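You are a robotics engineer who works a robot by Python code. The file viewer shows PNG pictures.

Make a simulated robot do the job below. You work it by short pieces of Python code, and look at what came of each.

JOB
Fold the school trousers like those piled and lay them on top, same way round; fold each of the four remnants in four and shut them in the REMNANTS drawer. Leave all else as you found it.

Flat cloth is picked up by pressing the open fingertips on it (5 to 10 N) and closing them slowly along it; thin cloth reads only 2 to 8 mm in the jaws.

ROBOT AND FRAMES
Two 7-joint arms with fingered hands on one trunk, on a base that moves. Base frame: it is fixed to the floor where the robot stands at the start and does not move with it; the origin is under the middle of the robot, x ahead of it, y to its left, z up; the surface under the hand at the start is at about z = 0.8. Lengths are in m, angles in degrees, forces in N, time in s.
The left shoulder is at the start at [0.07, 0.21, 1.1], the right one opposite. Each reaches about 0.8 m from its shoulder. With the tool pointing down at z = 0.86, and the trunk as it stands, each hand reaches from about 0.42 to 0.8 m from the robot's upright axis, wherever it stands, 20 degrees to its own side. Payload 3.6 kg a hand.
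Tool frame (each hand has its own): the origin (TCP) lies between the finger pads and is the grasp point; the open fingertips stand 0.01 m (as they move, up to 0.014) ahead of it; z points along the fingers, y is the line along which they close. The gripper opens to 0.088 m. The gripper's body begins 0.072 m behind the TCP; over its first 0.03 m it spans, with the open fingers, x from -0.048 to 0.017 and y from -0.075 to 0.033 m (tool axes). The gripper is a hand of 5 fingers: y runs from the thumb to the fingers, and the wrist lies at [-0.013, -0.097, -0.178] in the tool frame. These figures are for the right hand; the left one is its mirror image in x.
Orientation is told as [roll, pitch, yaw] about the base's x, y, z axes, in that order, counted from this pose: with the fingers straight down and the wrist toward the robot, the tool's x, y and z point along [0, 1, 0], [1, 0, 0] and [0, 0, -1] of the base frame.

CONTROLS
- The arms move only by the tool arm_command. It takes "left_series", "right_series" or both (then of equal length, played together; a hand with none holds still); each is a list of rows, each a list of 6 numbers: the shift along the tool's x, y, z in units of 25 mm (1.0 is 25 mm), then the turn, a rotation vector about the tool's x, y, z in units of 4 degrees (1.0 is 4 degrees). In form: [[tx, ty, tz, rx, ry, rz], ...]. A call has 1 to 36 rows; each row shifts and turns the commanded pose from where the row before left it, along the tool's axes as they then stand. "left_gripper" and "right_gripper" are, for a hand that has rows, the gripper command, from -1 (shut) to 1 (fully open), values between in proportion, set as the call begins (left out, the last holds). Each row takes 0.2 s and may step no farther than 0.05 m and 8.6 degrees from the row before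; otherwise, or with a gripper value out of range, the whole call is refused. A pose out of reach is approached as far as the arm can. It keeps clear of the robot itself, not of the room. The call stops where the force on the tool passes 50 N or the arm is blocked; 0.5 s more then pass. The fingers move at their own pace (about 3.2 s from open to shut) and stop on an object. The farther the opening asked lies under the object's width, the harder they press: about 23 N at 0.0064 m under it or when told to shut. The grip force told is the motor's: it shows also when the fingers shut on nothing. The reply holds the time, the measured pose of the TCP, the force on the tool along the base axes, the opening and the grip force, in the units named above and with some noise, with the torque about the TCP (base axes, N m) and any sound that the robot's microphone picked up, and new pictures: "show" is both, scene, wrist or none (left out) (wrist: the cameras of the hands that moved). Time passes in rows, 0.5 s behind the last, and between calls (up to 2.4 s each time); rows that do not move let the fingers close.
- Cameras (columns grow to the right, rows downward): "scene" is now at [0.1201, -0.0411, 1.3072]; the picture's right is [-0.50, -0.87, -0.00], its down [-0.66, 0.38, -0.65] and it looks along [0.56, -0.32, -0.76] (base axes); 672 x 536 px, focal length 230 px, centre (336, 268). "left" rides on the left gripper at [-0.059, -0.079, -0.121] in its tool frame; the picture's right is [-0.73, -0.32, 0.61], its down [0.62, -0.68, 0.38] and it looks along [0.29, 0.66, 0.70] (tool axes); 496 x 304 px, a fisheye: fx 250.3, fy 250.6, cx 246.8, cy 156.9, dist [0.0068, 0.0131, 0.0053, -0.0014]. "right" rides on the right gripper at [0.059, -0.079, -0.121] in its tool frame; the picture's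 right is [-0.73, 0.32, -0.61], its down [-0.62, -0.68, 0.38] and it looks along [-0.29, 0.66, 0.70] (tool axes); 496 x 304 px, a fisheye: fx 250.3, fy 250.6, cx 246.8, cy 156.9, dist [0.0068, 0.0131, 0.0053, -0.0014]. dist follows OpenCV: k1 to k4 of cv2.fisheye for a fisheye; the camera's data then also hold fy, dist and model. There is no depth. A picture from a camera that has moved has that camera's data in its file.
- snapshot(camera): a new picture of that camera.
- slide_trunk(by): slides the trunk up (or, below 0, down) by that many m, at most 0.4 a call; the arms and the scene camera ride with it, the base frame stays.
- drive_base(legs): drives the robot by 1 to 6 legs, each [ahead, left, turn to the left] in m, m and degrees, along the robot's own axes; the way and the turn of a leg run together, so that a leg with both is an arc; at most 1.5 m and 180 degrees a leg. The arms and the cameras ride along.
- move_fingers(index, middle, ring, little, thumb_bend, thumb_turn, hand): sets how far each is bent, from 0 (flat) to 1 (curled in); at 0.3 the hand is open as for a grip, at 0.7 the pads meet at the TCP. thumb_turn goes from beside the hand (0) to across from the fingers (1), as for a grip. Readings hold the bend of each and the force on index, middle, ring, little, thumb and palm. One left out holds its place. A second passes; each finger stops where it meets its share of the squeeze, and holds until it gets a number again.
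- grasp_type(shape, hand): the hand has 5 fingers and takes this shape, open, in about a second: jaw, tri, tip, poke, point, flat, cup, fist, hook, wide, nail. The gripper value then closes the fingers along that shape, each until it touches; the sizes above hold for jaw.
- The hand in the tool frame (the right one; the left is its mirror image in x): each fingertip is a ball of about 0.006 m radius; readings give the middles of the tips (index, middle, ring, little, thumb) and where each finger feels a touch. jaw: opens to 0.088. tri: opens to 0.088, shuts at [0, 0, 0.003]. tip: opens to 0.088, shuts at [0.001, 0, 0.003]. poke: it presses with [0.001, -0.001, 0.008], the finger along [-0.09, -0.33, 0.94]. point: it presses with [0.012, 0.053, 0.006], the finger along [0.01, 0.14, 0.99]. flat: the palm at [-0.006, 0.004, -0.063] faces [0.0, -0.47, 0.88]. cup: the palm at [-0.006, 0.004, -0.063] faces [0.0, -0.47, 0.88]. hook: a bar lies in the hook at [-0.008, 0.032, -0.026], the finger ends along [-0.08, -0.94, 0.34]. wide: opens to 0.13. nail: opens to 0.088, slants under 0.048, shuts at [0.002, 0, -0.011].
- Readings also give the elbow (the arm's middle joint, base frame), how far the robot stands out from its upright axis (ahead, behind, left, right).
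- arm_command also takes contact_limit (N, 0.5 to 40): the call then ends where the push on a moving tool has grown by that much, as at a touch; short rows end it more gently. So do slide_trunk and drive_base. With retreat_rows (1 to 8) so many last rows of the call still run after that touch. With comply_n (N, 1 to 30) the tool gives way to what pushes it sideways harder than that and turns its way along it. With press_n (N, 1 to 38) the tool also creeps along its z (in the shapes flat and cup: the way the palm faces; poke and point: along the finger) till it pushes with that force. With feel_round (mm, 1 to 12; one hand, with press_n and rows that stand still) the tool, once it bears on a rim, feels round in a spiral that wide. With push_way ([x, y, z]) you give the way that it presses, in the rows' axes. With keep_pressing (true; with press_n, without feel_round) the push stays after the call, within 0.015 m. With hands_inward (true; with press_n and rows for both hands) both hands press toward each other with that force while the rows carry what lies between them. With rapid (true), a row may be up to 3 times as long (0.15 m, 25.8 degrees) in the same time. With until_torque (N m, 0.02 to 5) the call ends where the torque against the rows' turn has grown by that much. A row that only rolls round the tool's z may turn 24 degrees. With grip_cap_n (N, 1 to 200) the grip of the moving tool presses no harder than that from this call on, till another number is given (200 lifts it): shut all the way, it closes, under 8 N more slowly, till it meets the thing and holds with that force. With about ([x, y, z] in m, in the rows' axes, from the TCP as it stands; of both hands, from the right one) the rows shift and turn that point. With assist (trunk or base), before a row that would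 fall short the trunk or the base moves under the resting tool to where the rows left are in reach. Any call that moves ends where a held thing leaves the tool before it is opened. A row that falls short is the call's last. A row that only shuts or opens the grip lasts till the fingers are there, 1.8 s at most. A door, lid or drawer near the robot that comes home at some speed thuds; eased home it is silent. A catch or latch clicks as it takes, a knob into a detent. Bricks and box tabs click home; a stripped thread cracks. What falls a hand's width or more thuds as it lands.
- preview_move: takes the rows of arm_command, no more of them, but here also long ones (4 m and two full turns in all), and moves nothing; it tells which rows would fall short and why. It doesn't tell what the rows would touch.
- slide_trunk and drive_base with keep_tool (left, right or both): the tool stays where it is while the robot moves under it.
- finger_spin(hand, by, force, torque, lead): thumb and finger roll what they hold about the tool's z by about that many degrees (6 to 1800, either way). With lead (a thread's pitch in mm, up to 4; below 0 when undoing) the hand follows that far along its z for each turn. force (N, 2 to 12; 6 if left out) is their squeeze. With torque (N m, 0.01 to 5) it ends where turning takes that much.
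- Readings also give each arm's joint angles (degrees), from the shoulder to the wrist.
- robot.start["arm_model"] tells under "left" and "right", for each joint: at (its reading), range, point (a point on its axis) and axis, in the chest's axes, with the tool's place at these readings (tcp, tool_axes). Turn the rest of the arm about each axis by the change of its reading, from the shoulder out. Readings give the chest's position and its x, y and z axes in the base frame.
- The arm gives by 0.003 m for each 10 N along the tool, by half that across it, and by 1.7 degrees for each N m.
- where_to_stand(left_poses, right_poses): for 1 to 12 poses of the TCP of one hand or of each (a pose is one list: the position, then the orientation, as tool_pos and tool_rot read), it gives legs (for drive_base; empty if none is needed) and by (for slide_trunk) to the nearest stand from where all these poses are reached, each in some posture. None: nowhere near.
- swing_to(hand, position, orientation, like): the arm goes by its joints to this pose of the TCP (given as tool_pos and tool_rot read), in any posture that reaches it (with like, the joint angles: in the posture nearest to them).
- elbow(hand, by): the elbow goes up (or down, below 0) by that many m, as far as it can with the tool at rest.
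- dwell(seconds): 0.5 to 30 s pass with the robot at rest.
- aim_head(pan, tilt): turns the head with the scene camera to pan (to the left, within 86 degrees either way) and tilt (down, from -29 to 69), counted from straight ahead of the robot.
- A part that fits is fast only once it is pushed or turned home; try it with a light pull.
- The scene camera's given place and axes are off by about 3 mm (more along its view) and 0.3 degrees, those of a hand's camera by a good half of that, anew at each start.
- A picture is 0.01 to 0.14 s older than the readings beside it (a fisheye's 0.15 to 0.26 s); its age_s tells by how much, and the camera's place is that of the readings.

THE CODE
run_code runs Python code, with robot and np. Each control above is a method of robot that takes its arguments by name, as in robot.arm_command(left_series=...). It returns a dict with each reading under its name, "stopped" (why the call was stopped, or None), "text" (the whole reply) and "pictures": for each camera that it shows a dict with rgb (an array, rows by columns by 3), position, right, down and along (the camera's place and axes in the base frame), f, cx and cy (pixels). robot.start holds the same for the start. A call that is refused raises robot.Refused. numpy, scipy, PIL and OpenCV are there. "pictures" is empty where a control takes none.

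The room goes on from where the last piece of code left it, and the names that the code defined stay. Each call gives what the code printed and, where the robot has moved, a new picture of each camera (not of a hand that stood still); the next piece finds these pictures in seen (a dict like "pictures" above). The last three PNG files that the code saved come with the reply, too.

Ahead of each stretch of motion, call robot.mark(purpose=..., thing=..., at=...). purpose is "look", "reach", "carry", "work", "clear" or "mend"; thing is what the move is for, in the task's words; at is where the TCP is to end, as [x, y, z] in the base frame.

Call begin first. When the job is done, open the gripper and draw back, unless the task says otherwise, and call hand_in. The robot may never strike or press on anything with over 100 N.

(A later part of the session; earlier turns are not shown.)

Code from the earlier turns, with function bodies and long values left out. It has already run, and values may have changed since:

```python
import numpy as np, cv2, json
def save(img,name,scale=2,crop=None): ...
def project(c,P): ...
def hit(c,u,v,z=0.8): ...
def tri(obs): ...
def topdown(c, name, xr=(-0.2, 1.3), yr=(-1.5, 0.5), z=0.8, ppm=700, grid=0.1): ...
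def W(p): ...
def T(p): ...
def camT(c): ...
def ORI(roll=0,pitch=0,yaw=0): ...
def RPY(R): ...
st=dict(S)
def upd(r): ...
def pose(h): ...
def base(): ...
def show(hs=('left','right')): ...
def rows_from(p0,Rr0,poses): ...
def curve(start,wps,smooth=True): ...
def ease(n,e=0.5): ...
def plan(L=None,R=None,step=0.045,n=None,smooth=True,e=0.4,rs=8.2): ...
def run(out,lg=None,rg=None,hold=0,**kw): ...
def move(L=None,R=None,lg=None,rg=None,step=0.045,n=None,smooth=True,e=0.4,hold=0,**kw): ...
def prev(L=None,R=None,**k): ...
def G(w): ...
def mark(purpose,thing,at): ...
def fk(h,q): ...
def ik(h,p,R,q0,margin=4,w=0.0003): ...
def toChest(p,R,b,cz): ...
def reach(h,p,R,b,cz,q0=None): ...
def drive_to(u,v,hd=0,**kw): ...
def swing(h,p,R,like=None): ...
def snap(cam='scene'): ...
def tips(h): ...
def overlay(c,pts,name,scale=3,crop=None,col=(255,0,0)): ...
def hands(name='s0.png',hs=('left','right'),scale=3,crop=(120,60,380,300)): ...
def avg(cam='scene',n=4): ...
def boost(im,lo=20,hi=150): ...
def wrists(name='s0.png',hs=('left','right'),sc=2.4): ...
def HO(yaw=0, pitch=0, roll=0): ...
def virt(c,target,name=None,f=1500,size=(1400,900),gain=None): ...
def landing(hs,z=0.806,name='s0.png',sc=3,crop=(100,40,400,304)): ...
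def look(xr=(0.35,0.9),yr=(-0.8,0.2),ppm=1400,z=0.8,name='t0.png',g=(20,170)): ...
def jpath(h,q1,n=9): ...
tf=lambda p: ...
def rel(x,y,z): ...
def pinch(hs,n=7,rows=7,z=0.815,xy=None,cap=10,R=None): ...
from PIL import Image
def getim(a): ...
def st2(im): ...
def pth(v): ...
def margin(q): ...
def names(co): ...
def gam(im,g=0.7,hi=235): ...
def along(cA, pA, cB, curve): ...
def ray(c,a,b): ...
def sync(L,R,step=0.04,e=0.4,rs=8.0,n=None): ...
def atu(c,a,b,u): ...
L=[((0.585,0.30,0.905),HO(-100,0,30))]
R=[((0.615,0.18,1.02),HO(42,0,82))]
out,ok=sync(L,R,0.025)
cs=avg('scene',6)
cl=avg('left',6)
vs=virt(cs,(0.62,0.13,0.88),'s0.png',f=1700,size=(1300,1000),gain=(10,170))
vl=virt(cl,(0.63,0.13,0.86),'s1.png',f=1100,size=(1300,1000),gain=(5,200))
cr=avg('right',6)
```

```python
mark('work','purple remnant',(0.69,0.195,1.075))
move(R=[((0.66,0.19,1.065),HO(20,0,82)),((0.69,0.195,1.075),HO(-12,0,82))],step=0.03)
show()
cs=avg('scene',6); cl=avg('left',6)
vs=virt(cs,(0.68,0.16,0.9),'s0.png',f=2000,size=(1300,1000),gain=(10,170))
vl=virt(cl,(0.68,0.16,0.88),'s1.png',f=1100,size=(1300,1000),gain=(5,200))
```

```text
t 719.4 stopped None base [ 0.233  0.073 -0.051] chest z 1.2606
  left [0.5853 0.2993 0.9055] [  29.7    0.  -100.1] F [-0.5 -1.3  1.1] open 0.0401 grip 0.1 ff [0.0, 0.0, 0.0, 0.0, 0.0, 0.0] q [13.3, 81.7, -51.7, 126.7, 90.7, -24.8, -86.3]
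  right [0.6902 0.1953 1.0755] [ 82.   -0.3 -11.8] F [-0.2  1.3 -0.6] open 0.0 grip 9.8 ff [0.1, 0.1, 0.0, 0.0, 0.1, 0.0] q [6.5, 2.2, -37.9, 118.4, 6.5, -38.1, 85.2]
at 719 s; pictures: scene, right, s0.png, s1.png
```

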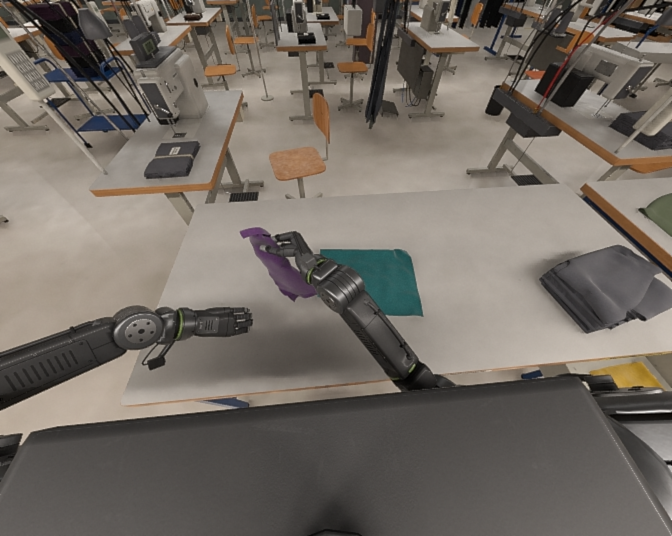

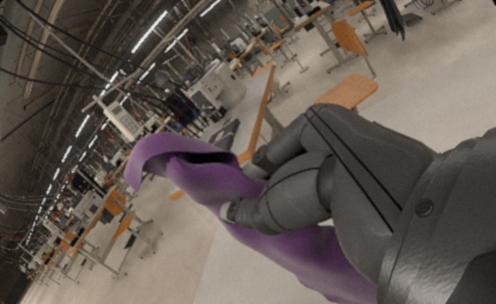

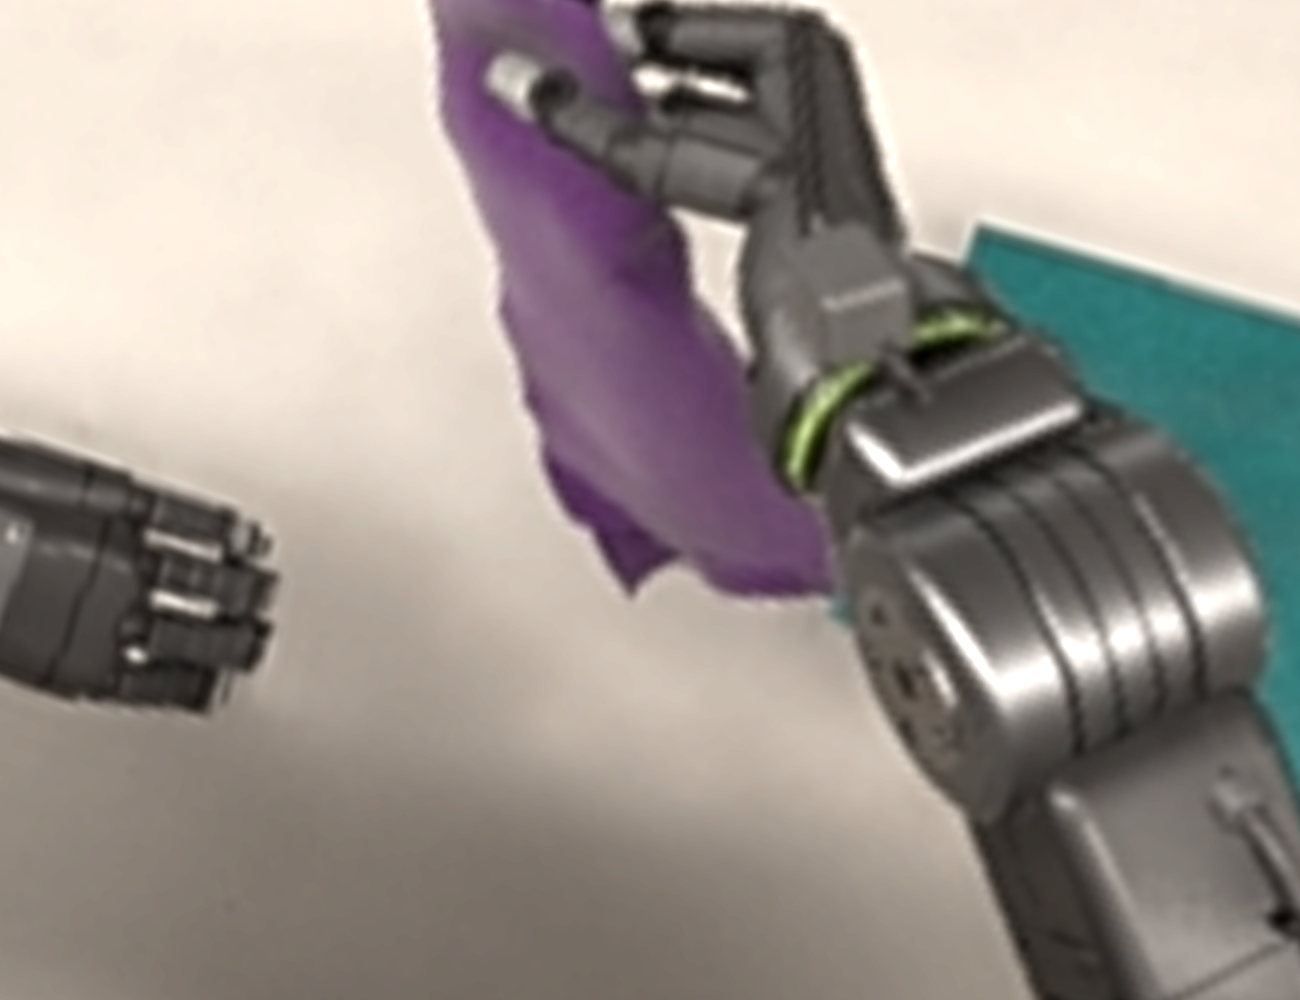

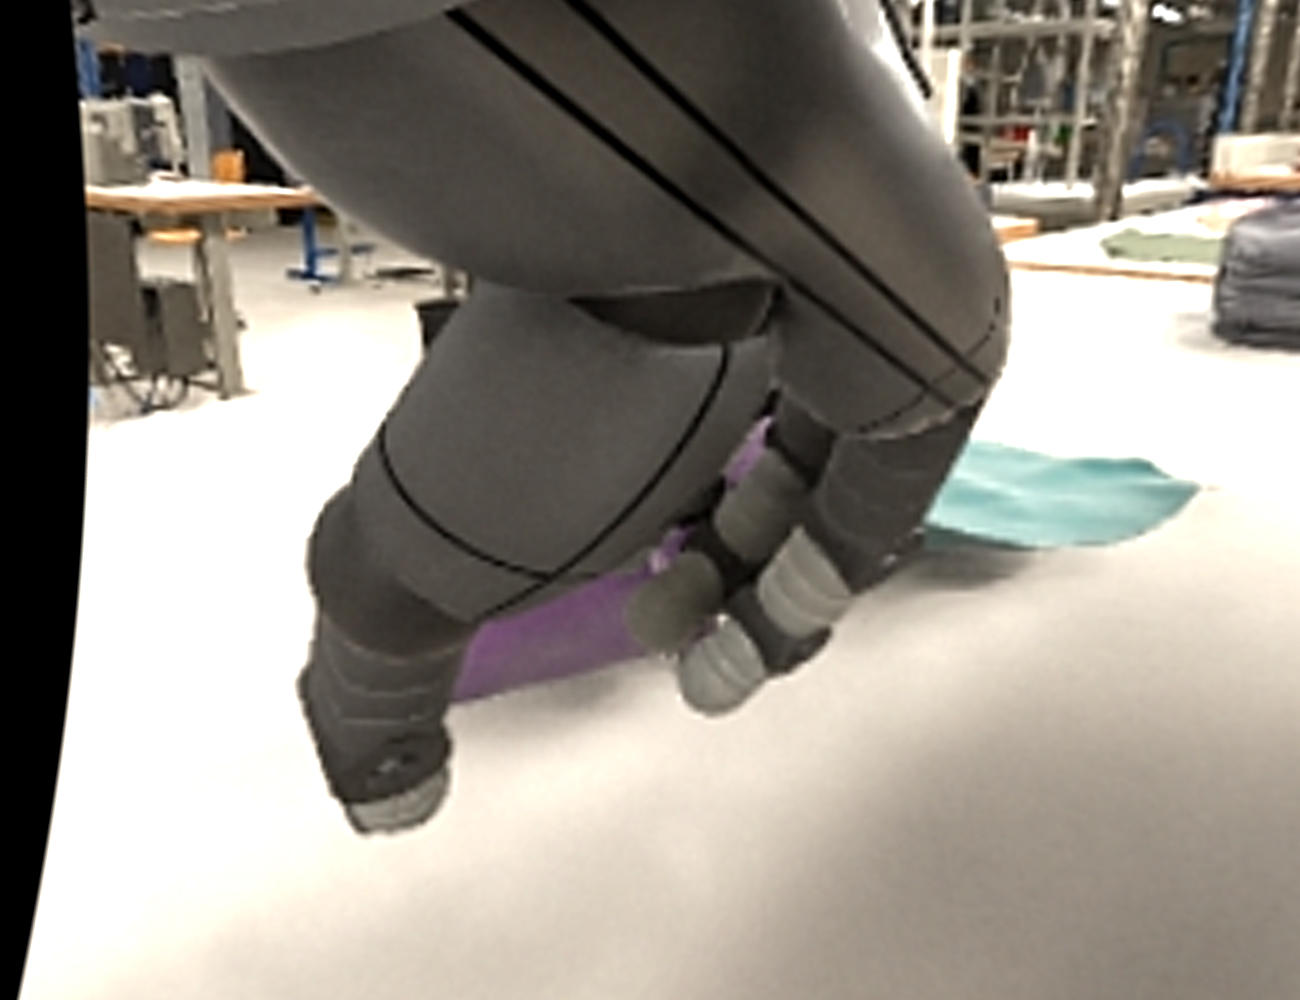

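```python
d=ray(vs,632,597)
for z in [0.83,0.85,0.87,0.89]:
    p=hit(vs,632,597,z); print(p.round(3),np.linalg.norm(p-pose('right')[0]).round(3))
def camat(h,p,R,c0):
    p0,R0_=pose(h); D=R@R0_.T
    c=dict(c0); c['position']=np.array(p)+D@(c0['position']-p0)
    for k in ('right','down','along'): c[k]=D@c0[k]
    return c
Cg=hit(vs,632,597,0.86)
cands=[((0.65,0.26,0.88),HO(0,20,-80)),((0.62,0.24,0.88),HO(20,20,-70)),((0.60,0.22,0.89),HO(0,0,-45)),((0.57,0.19,0.88),HO(0,-40,0)),((0.60,0.25,0.90),HO(-30,0,-30))]
pts=[]
im=overlay(dict(cl,rgb=boost(cl['rgb'],5,200)),[],None,2.6)
for i,(p,R) in enumerate(cands):
    c=camat('left',p,R,cl)
    for dz in (0,0.04,-0.03):
        uv=project(c,Cg+[0,0,dz])*2.6; cv2.circle(im,(int(uv[0]),int(uv[1])),5 if dz==0 else 2,(255,0,0),2)
        if dz==0: cv2.putText(im,str(i),(int(uv[0])+6,int(uv[1])),0,0.8,(255,0,0),2)
    print(i,c['position'].round(3),reach('left',p,R,base(),1.26))
Image.fromarray(im).save('s0.png')
virt(cs,Cg+[0,0,0.02],'s1.png',f=5000,size=(1200,1000),gain=(10,150));
```

```text
[0.68  0.167 0.83 ] 0.247
[0.67  0.164 0.85 ] 0.229
[0.659 0.161 0.87 ] 0.211
[0.649 0.157 0.89 ] 0.194
0 [0.603 0.369 0.981] (array([ -7.,   8.,  20.,  94.,  79., -77.,  16.]), np.float64(0.0), array([0.06, 0.26, 0.96]))
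1 [0.549 0.314 0.998] (array([-22.,   0.,  17., 116.,  61., -61.,  28.]), np.float64(0.0), array([-0.02,  0.22,  0.97]))
2 [0.521 0.264 1.017] (array([-23.,  17.,   4., 124.,  54., -57.,  14.]), np.float64(0.0), array([-0.02,  0.3 ,  0.98]))
3 [0.432 0.131 0.922] (array([-31.,  26., -37., 125., -76., -45.,  83.]), np.float64(0.0), array([-0.06,  0.33,  1.  ]))
4 [0.537 0.298 1.034] (array([-10.,  30.,   1., 119.,  66., -75.,  -6.]), np.float64(0.0), array([0.05, 0.37, 0.99]))
at 719 s; pictures: s0.png, s1.png
```

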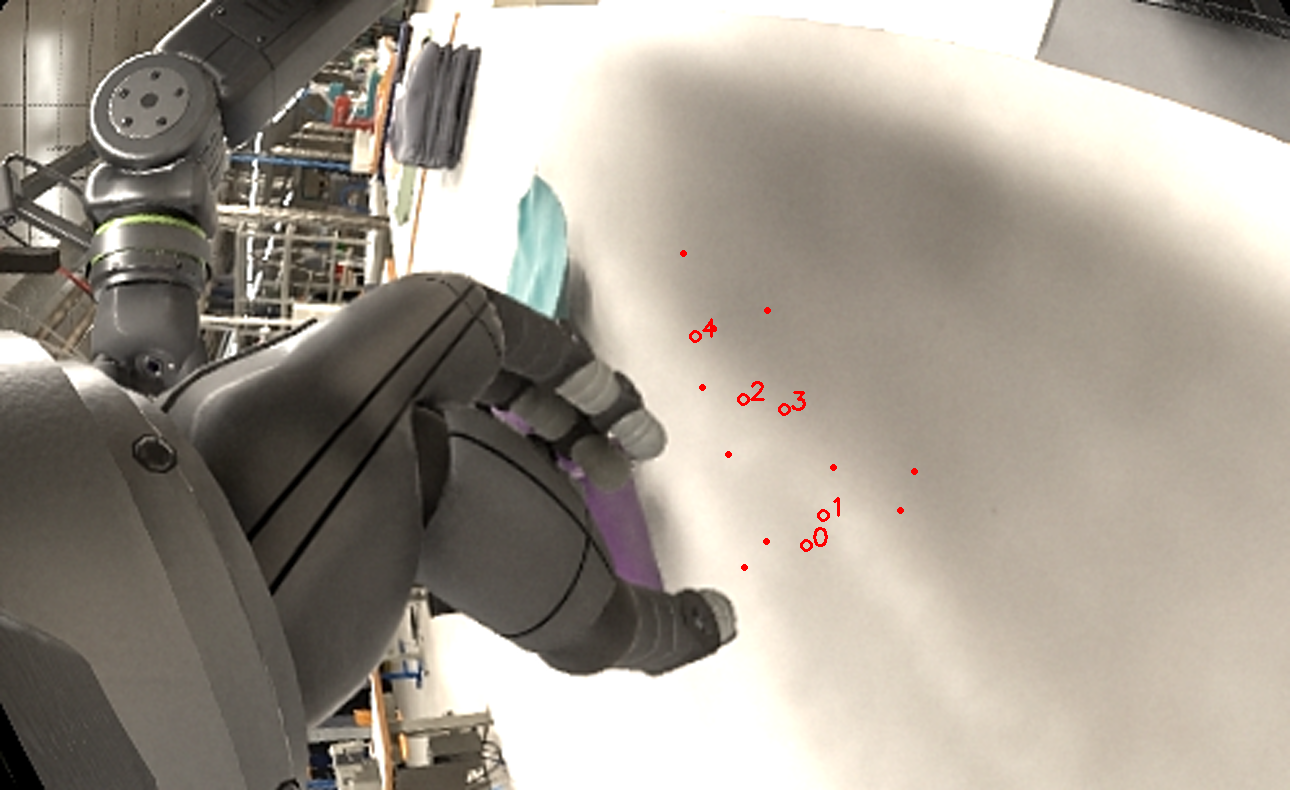

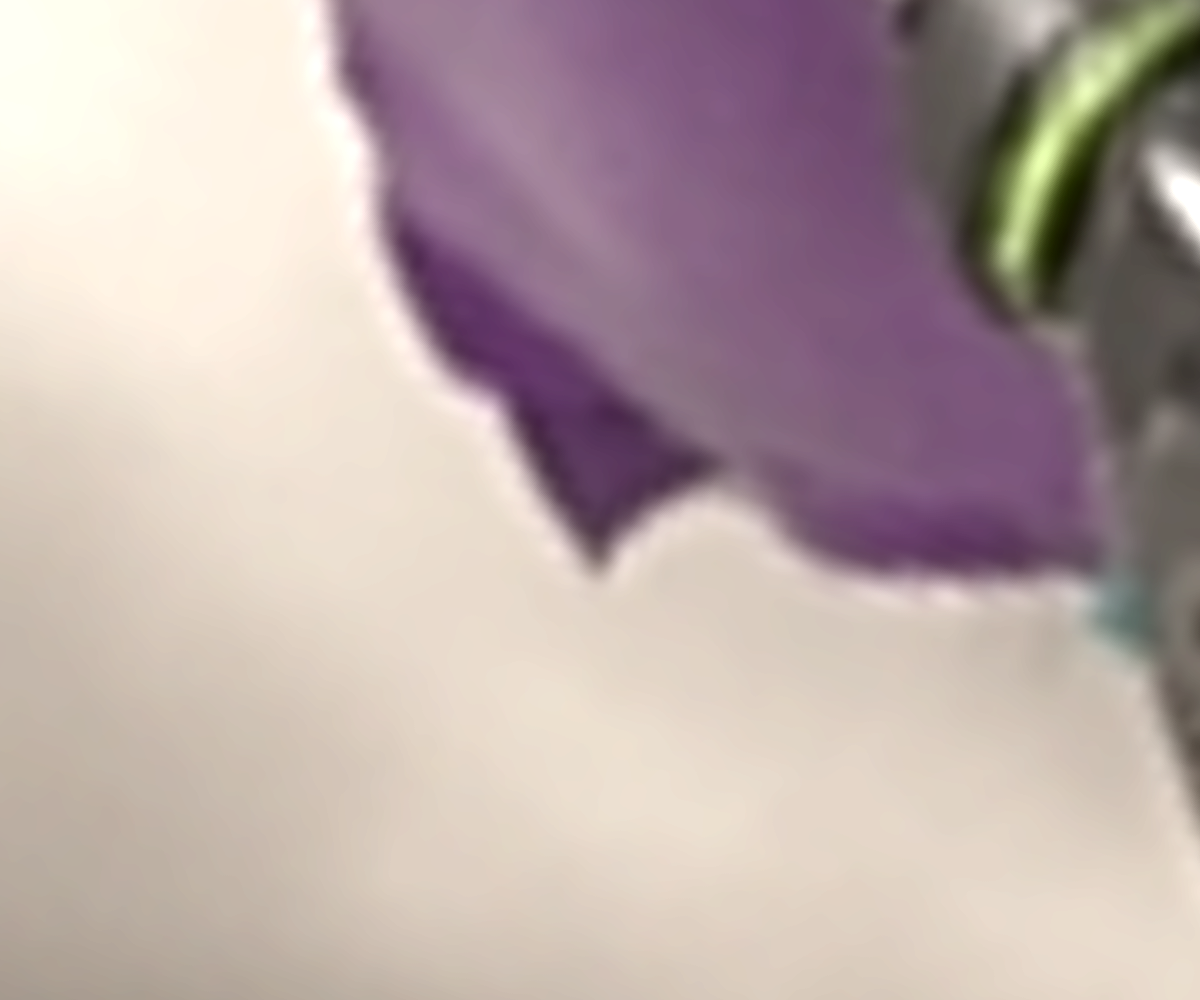

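```python
L=[((0.59,0.28,0.905),HO(-50,0,-10)),((0.605,0.24,0.885),HO(0,0,-52))]
r=prev(L=L,step=0.03)
if 'every row' in r['text']:
    mark('reach','purple remnant',L[-1][0])
    move(L=L,step=0.03)
show()
cs=avg('scene',6); cl=avg('left',6)
vs=virt(cs,(0.67,0.16,0.87),'s0.png',f=3000,size=(1300,1000),gain=(10,170))
vl=virt(cl,(0.68,0.16,0.87),'s1.png',f=1100,size=(1300,1000),gain=(5,200))
```

```text
19 rows: every row is in reach
left fingertips at the last pose, as now bent (base frame): [[0.673, -0.006, 0.887], [0.677, 0.003, 0.876], [0.681, 0.013, 0.867], [0.688, 0.027, 0.863], [0.625, 0.017, 0.883]]
t 723.7 stopped None base [0.233 0.073 0.049] chest z 1.2606
  left [0.6052 0.2406 0.8844] [-51.9  -0.1   0. ] F [-1.1  4.3 -1.1] open 0.0401 grip 0.0 ff [0.1, 0.1, 0.0, 0.1, 0.0, 0.0] q [-10.8, 63.0, -32.3, 117.7, 63.6, -9.8, 42.3]
  right [0.6902 0.1956 1.075 ] [ 81.9  -0.3 -11.9] F [-0.4  1.3 -0.9] open 0.0 grip 10.0 ff [0.0, 0.0, 0.0, 0.0, 0.1, 0.0] q [6.5, 2.1, -37.9, 118.3, 6.4, -38.1, 85.1]
at 724 s; pictures: scene, left, s0.png, s1.png
```

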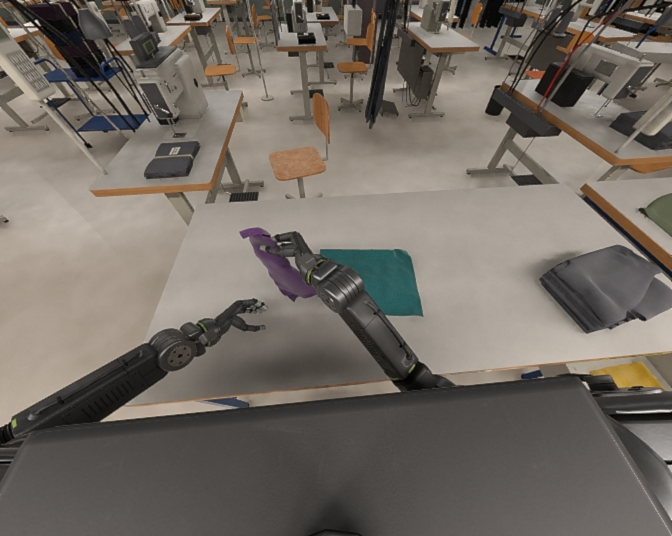

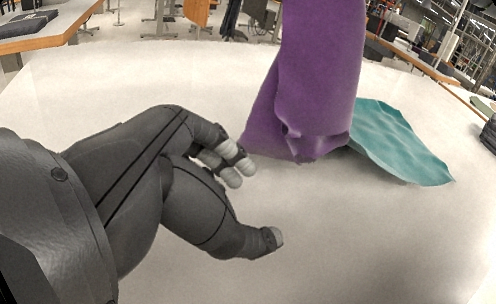

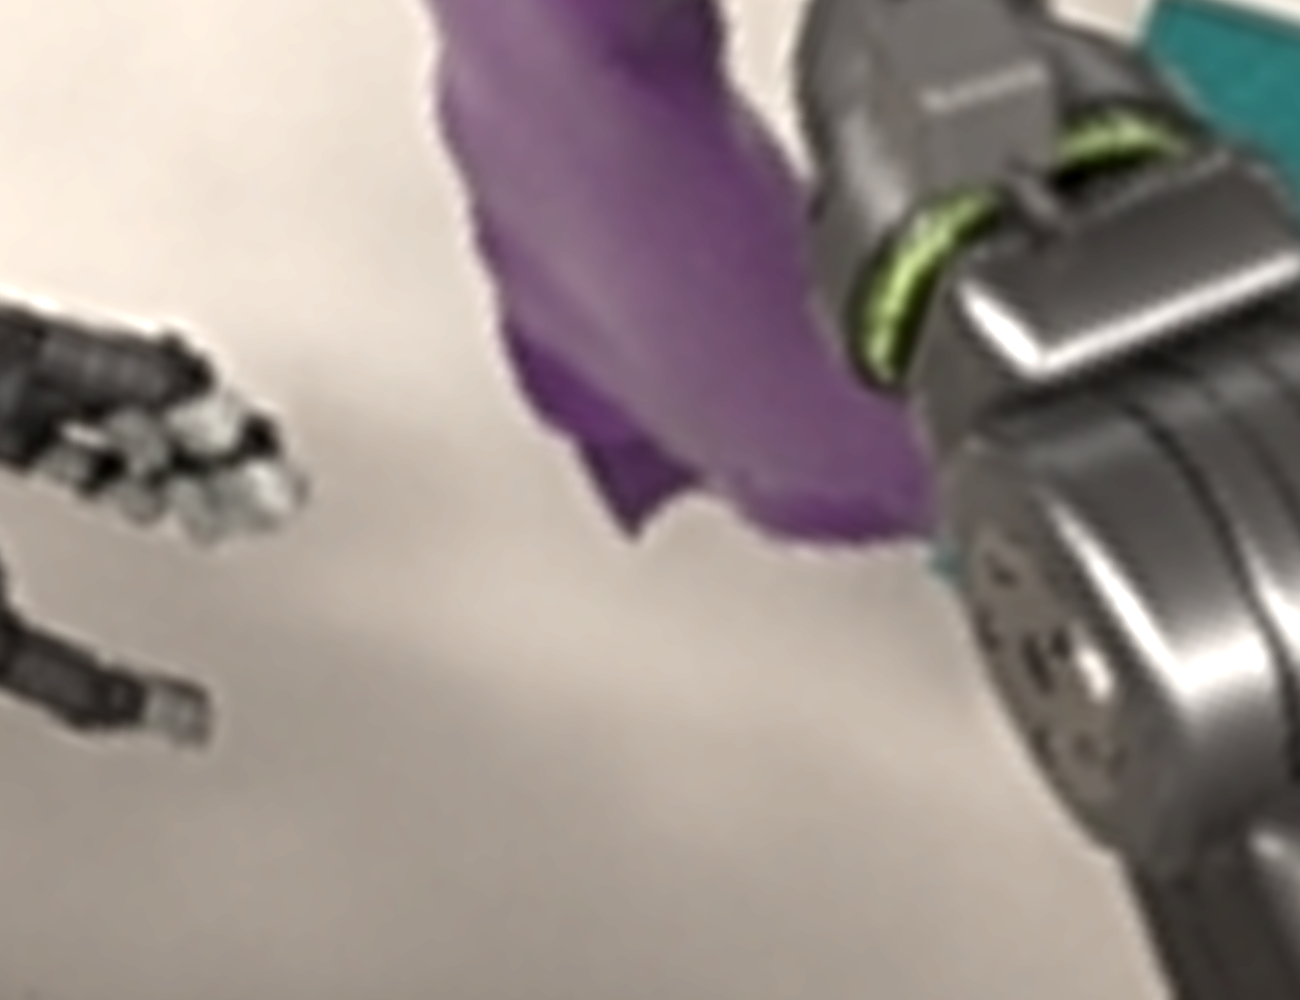

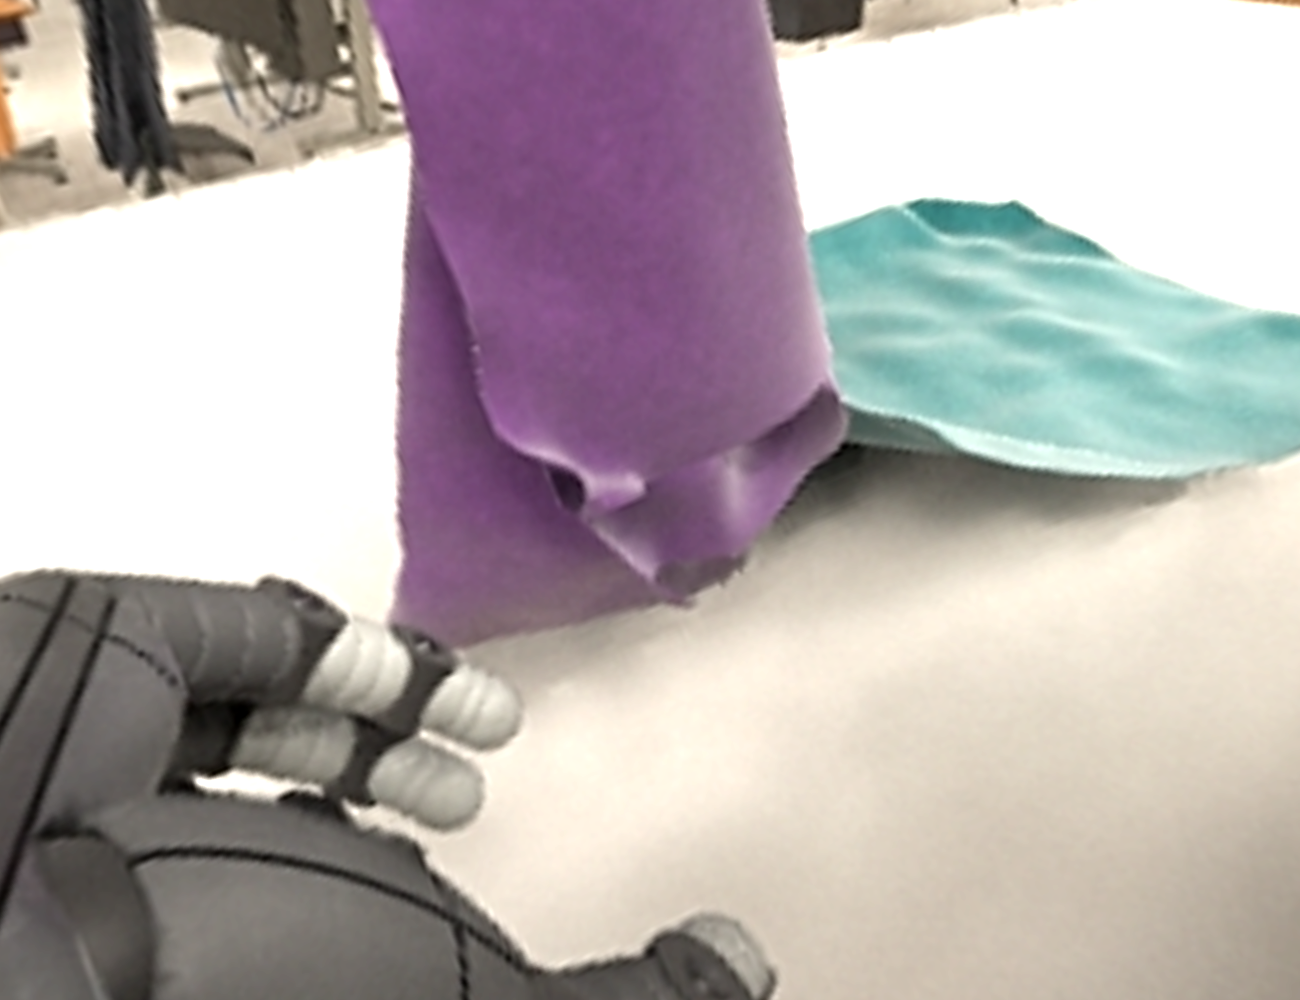

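```python
B=pose('right')[0]
p,res=tri([(vs,632,542),(vl,690,603)]); print('low tip',p.round(3),res,np.linalg.norm(p-B).round(3))
curve_s=[(440,100),(475,235),(510,330),(590,385),(690,470),(760,535),(850,545),(930,540)]
for q in [(480,370),(500,440),(570,470),(640,490),(740,445),(830,385)]:
    b=along(vl,q,vs,curve_s); print(q,b,np.linalg.norm(b[1]-B).round(3))
curve2=[(510,330),(540,410),(575,440),(632,542),(690,485)]
for q in [(570,510),(655,580),(745,560),(845,430)]:
    b=along(vl,q,vs,curve2); print('2',q,b,np.linalg.norm(b[1]-B).round(3))
vl2=virt(cl,(0.675,0.15,0.865),'s0.png',f=2800,size=(1400,1000),gain=(20,170))
vl3=virt(cl,(0.68,0.17,0.95),'s1.png',f=800,size=(1200,1100),gain=(5,190))
```

```text
low tip [0.666 0.163 0.852] [array([0.5, 8.7]), array([-6.9, -5.6])] 0.227
(480, 370) (np.float64(0.9), array([0.6851, 0.1982, 0.9133]), array([500., 302.])) 0.162
(500, 440) (np.float64(0.0), array([0.6877, 0.1936, 0.8953]), array([527., 341.])) 0.18
(570, 470) (np.float64(1.4), array([0.6871, 0.177 , 0.8818]), array([598., 392.])) 0.194
(640, 490) (np.float64(0.3), array([0.6831, 0.1602, 0.8713]), array([665., 449.])) 0.207
(740, 445) (np.float64(1.2), array([0.668 , 0.1442, 0.8834]), array([716., 494.])) 0.2
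(830, 385) (np.float64(0.4), array([0.6537, 0.1329, 0.8997]), array([751., 527.])) 0.19
2 (570, 510) (np.float64(0.7), array([0.6782, 0.184 , 0.8789]), array([558., 425.])) 0.197
2 (655, 580) (np.float64(0.3), array([0.678 , 0.1602, 0.8486]), array([659., 516.])) 0.229
2 (745, 560) (np.float64(34.2), array([0.6547, 0.1596, 0.8697]), array([632., 542.])) 0.211
2 (845, 430) (np.float64(32.7), array([0.6363, 0.1541, 0.9065]), array([632., 542.])) 0.182
at 724 s; pictures: s0.png, s1.png
```

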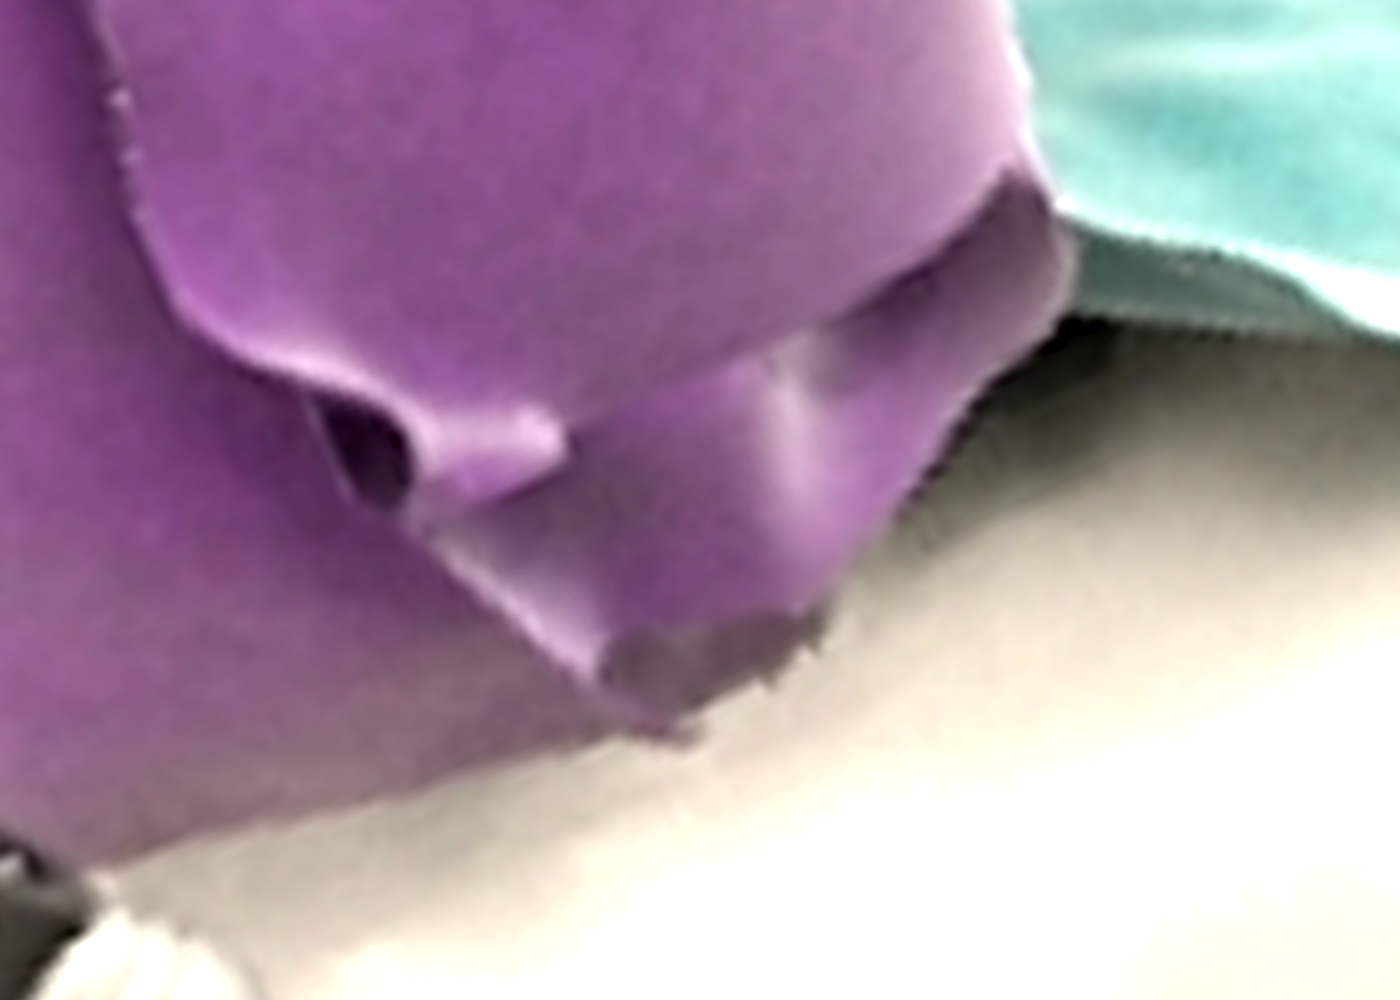

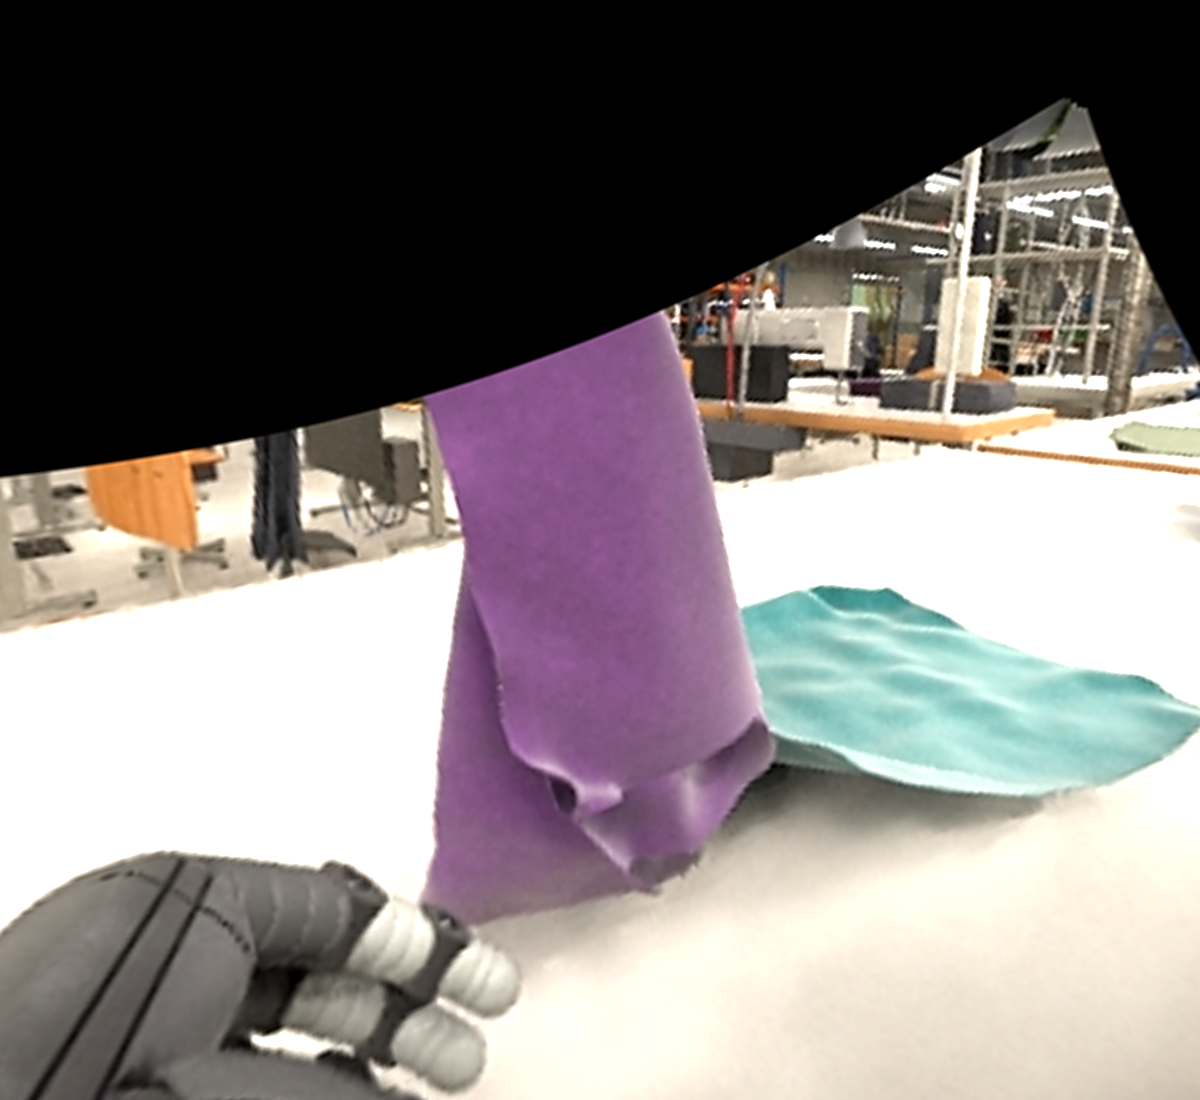

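```python
print(tri([(vs,940,570),(vl,850,420)]), hit(vl,395,625,0.803).round(3))
L=[((0.62,0.30,0.885),HO(-3,4,-62)),((0.665,0.335,0.885),HO(-8,10,-72))]
R=[((0.686,0.22,1.065),HO(-5,0,82)),((0.68,0.26,1.05),HO(5,0,82))]
out,ok=sync(L,R,0.022)
if ok:
    mark('reach','purple remnant',L[-1][0])
    run(out)
show()
cs=avg('scene',6); cl=avg('left',6)
vs=virt(cs,(0.675,0.2,0.87),'s0.png',f=2600,size=(1300,1000),gain=(10,170))
vl=virt(cl,(0.68,0.21,0.87),'s1.png',f=1200,size=(1300,1000),gain=(5,200))
```

```text
(array([0.67419566, 0.09378157, 0.86707559]), [array([-0.5, -8.3]), array([5.8, 4.4])]) [0.757 0.189 0.803]
6 rows; dist [0.214 0.212 0.208 0.201 0.19  0.182] every row is in reach
t 725.7 stopped None base [ 0.233  0.073 -0.051] chest z 1.2605
  left [0.6643 0.3347 0.8859] [-71.7   9.9  -8.1] F [-1.8  6.1 -1.2] open 0.0401 grip 0.1 ff [0.0, 0.0, 0.0, 0.0, 0.1, 0.0] q [58.8, 66.6, -111.3, 81.3, 20.0, 44.1, 123.3]
  right [0.6794 0.2592 1.0497] [82.1  0.2  5.1] F [-0.7  1.2  0. ] open 0.0 grip 9.9 ff [0.1, 0.0, 0.0, 0.1, 0.1, 0.1] q [20.9, 7.0, -49.5, 104.3, 28.0, -28.1, 79.5]
at 726 s; pictures: scene, right, left, s0.png, s1.png
```

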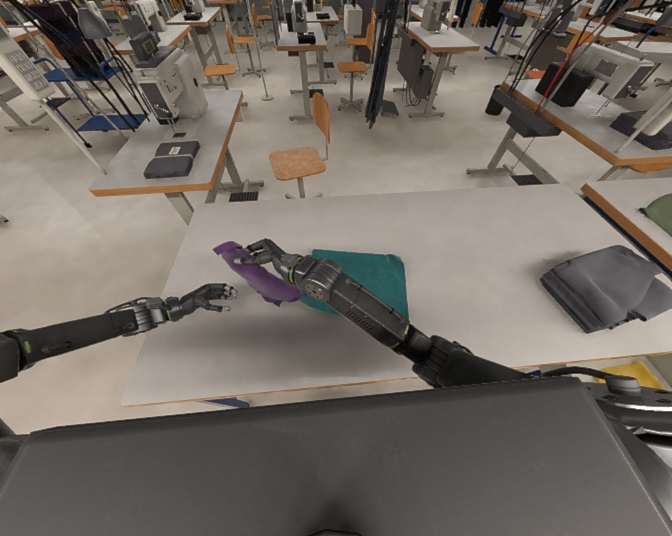

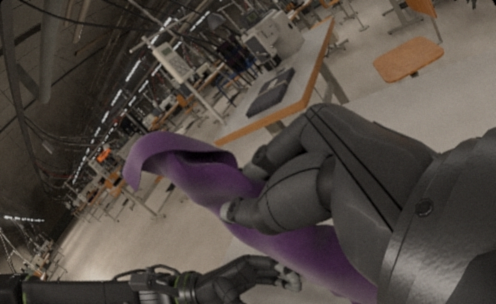

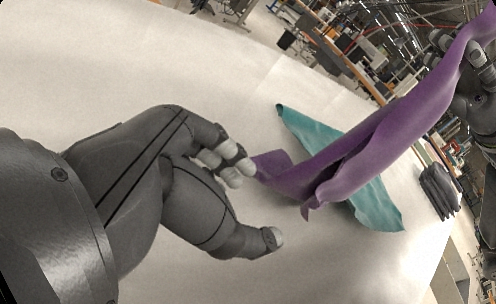

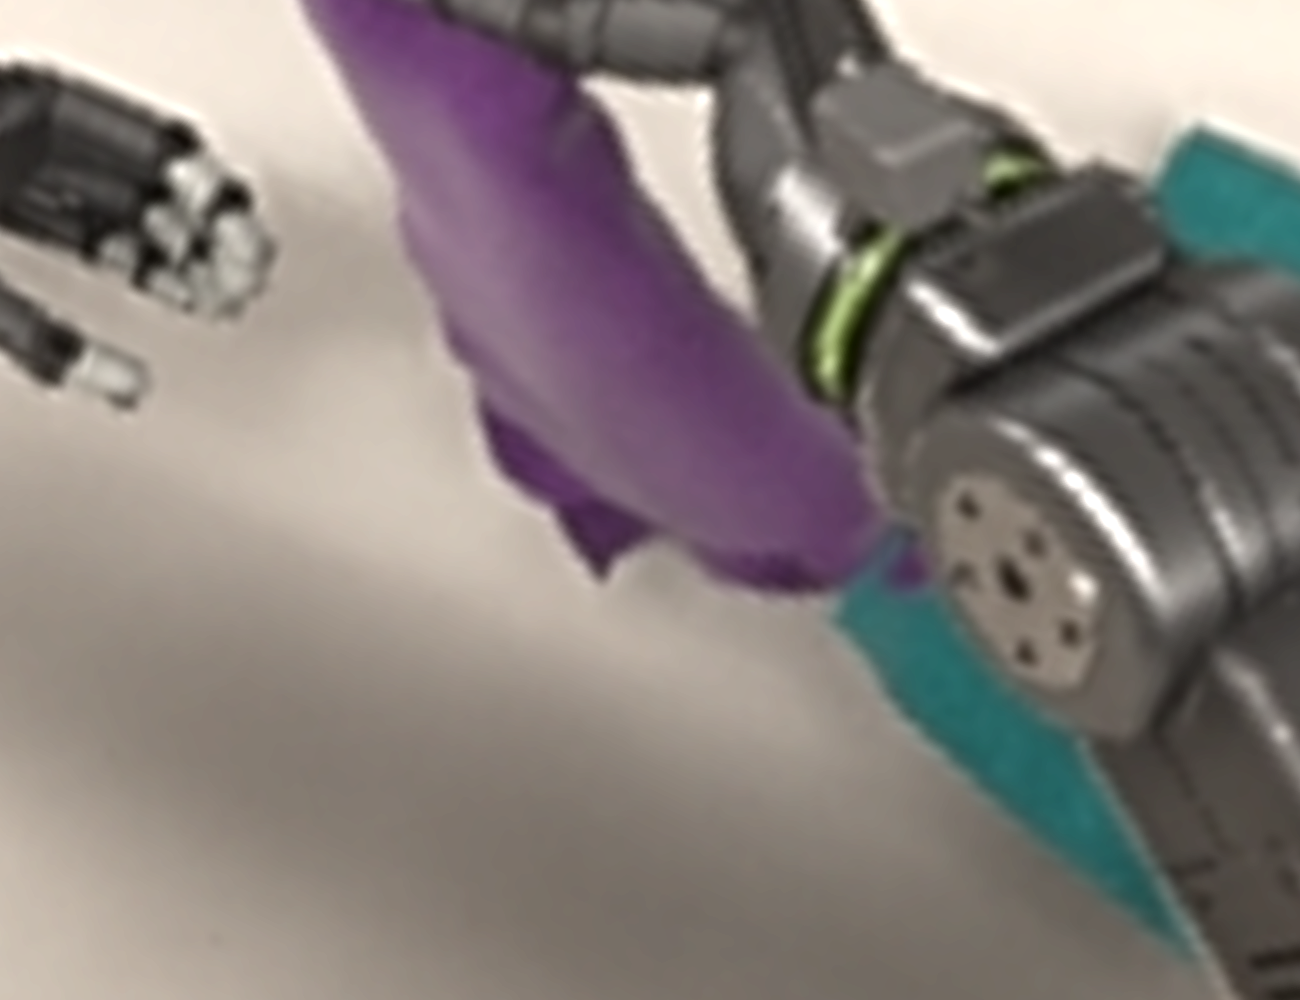

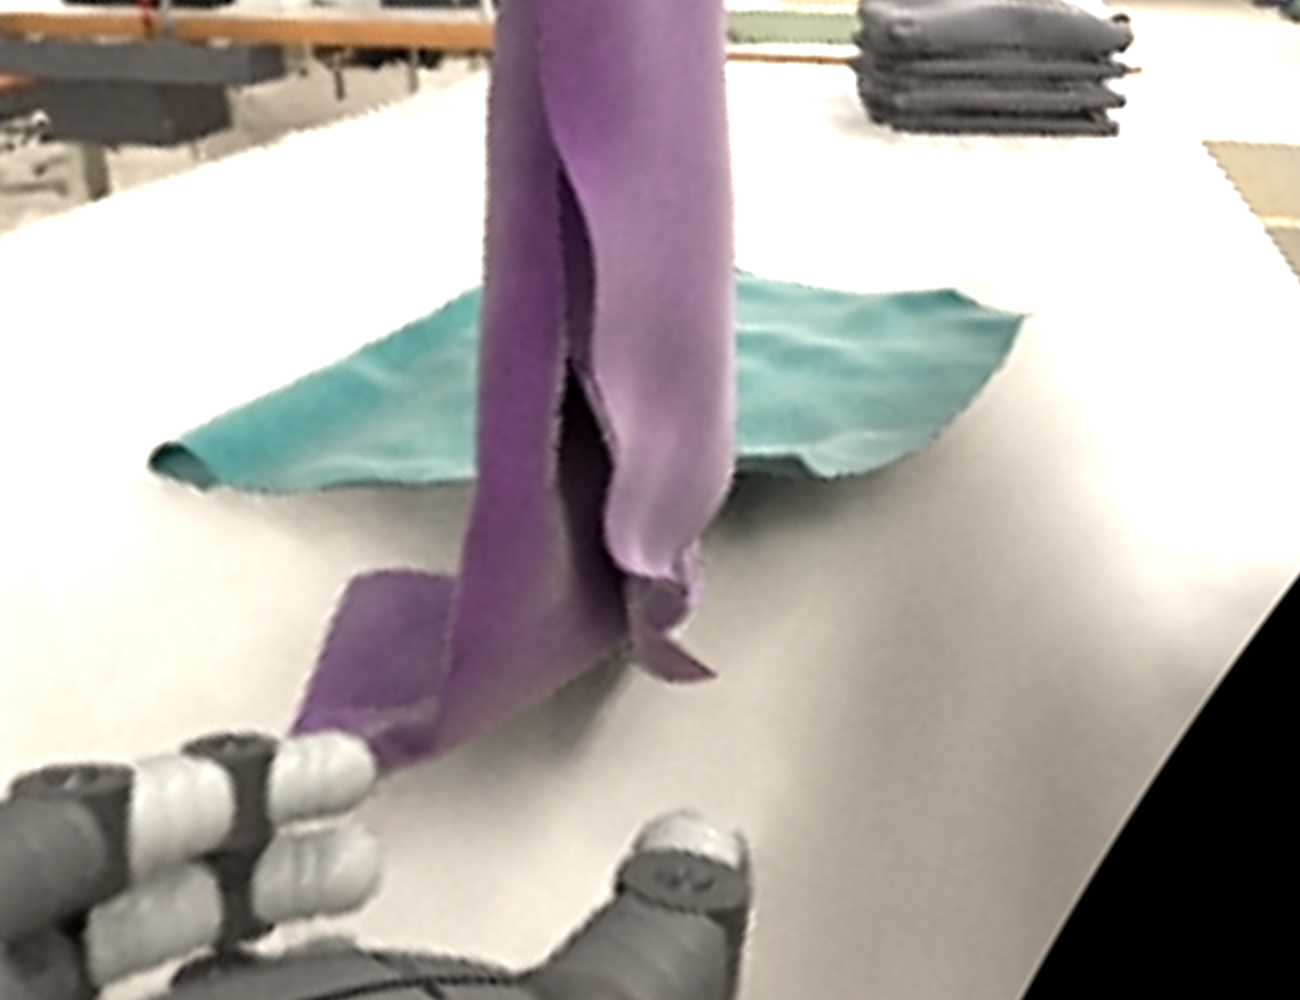

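```python
cl=avg('left',12)
vl2=virt(cl,(0.682,0.225,0.885),'s0.png',f=2600,size=(1000,1300),gain=(10,170))
vl3=virt(cl,(0.68,0.24,0.97),'s1.png',f=1300,size=(900,1300),gain=(5,190))
cs=avg('scene',12)
vs2=virt(cs,(0.675,0.2,0.9),'s2.png',f=3400,size=(1400,1200),gain=(20,140))
B=pose('right')[0]
p,res=tri([(vs,605,580),(vl,715,675)]); print('low tip',p.round(3),res,np.linalg.norm(p-B).round(3))
curve_s=[(305,0),(400,190),(440,325),(480,385),(560,470),(700,560),(790,595),(830,590),(885,525)]
for q in [(545,120),(598,280),(600,370),(620,470),(610,545),(640,575),(690,600),(700,540),(730,490)]:
    b=along(vl,q,vs,curve_s); print(q,b,np.linalg.norm(b[1]-B).round(3))
```

```text
low tip [0.666 0.211 0.828] [array([-4.5,  8.9]), array([-9.9, -6.5])] 0.227
(545, 120) (np.float64(2.6), array([0.6805, 0.2658, 0.9607]), array([403., 201.])) 0.089
(598, 280) (np.float64(3.2), array([0.6754, 0.2591, 0.9351]), array([428., 286.])) 0.115
(600, 370) (np.float64(0.8), array([0.6758, 0.2573, 0.9188]), array([440., 325.])) 0.131
(620, 470) (np.float64(0.8), array([0.6758, 0.2459, 0.8946]), array([487., 392.])) 0.156
(610, 545) (np.float64(0.2), array([0.6802, 0.2394, 0.8745]), array([520., 428.])) 0.176
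(640, 575) (np.float64(0.3), array([0.6986, 0.1534, 0.8152]), array([835., 585.])) 0.258
(690, 600) (np.float64(26.0), array([0.6786, 0.1881, 0.8331]), array([700., 560.])) 0.228
(700, 540) (np.float64(3.2), array([0.6743, 0.1854, 0.8477]), array([700., 560.])) 0.215
(730, 490) (np.float64(1.8), array([0.6676, 0.1829, 0.8611]), array([700., 560.])) 0.204
at 726 s; pictures: s0.png, s1.png, s2.png
```

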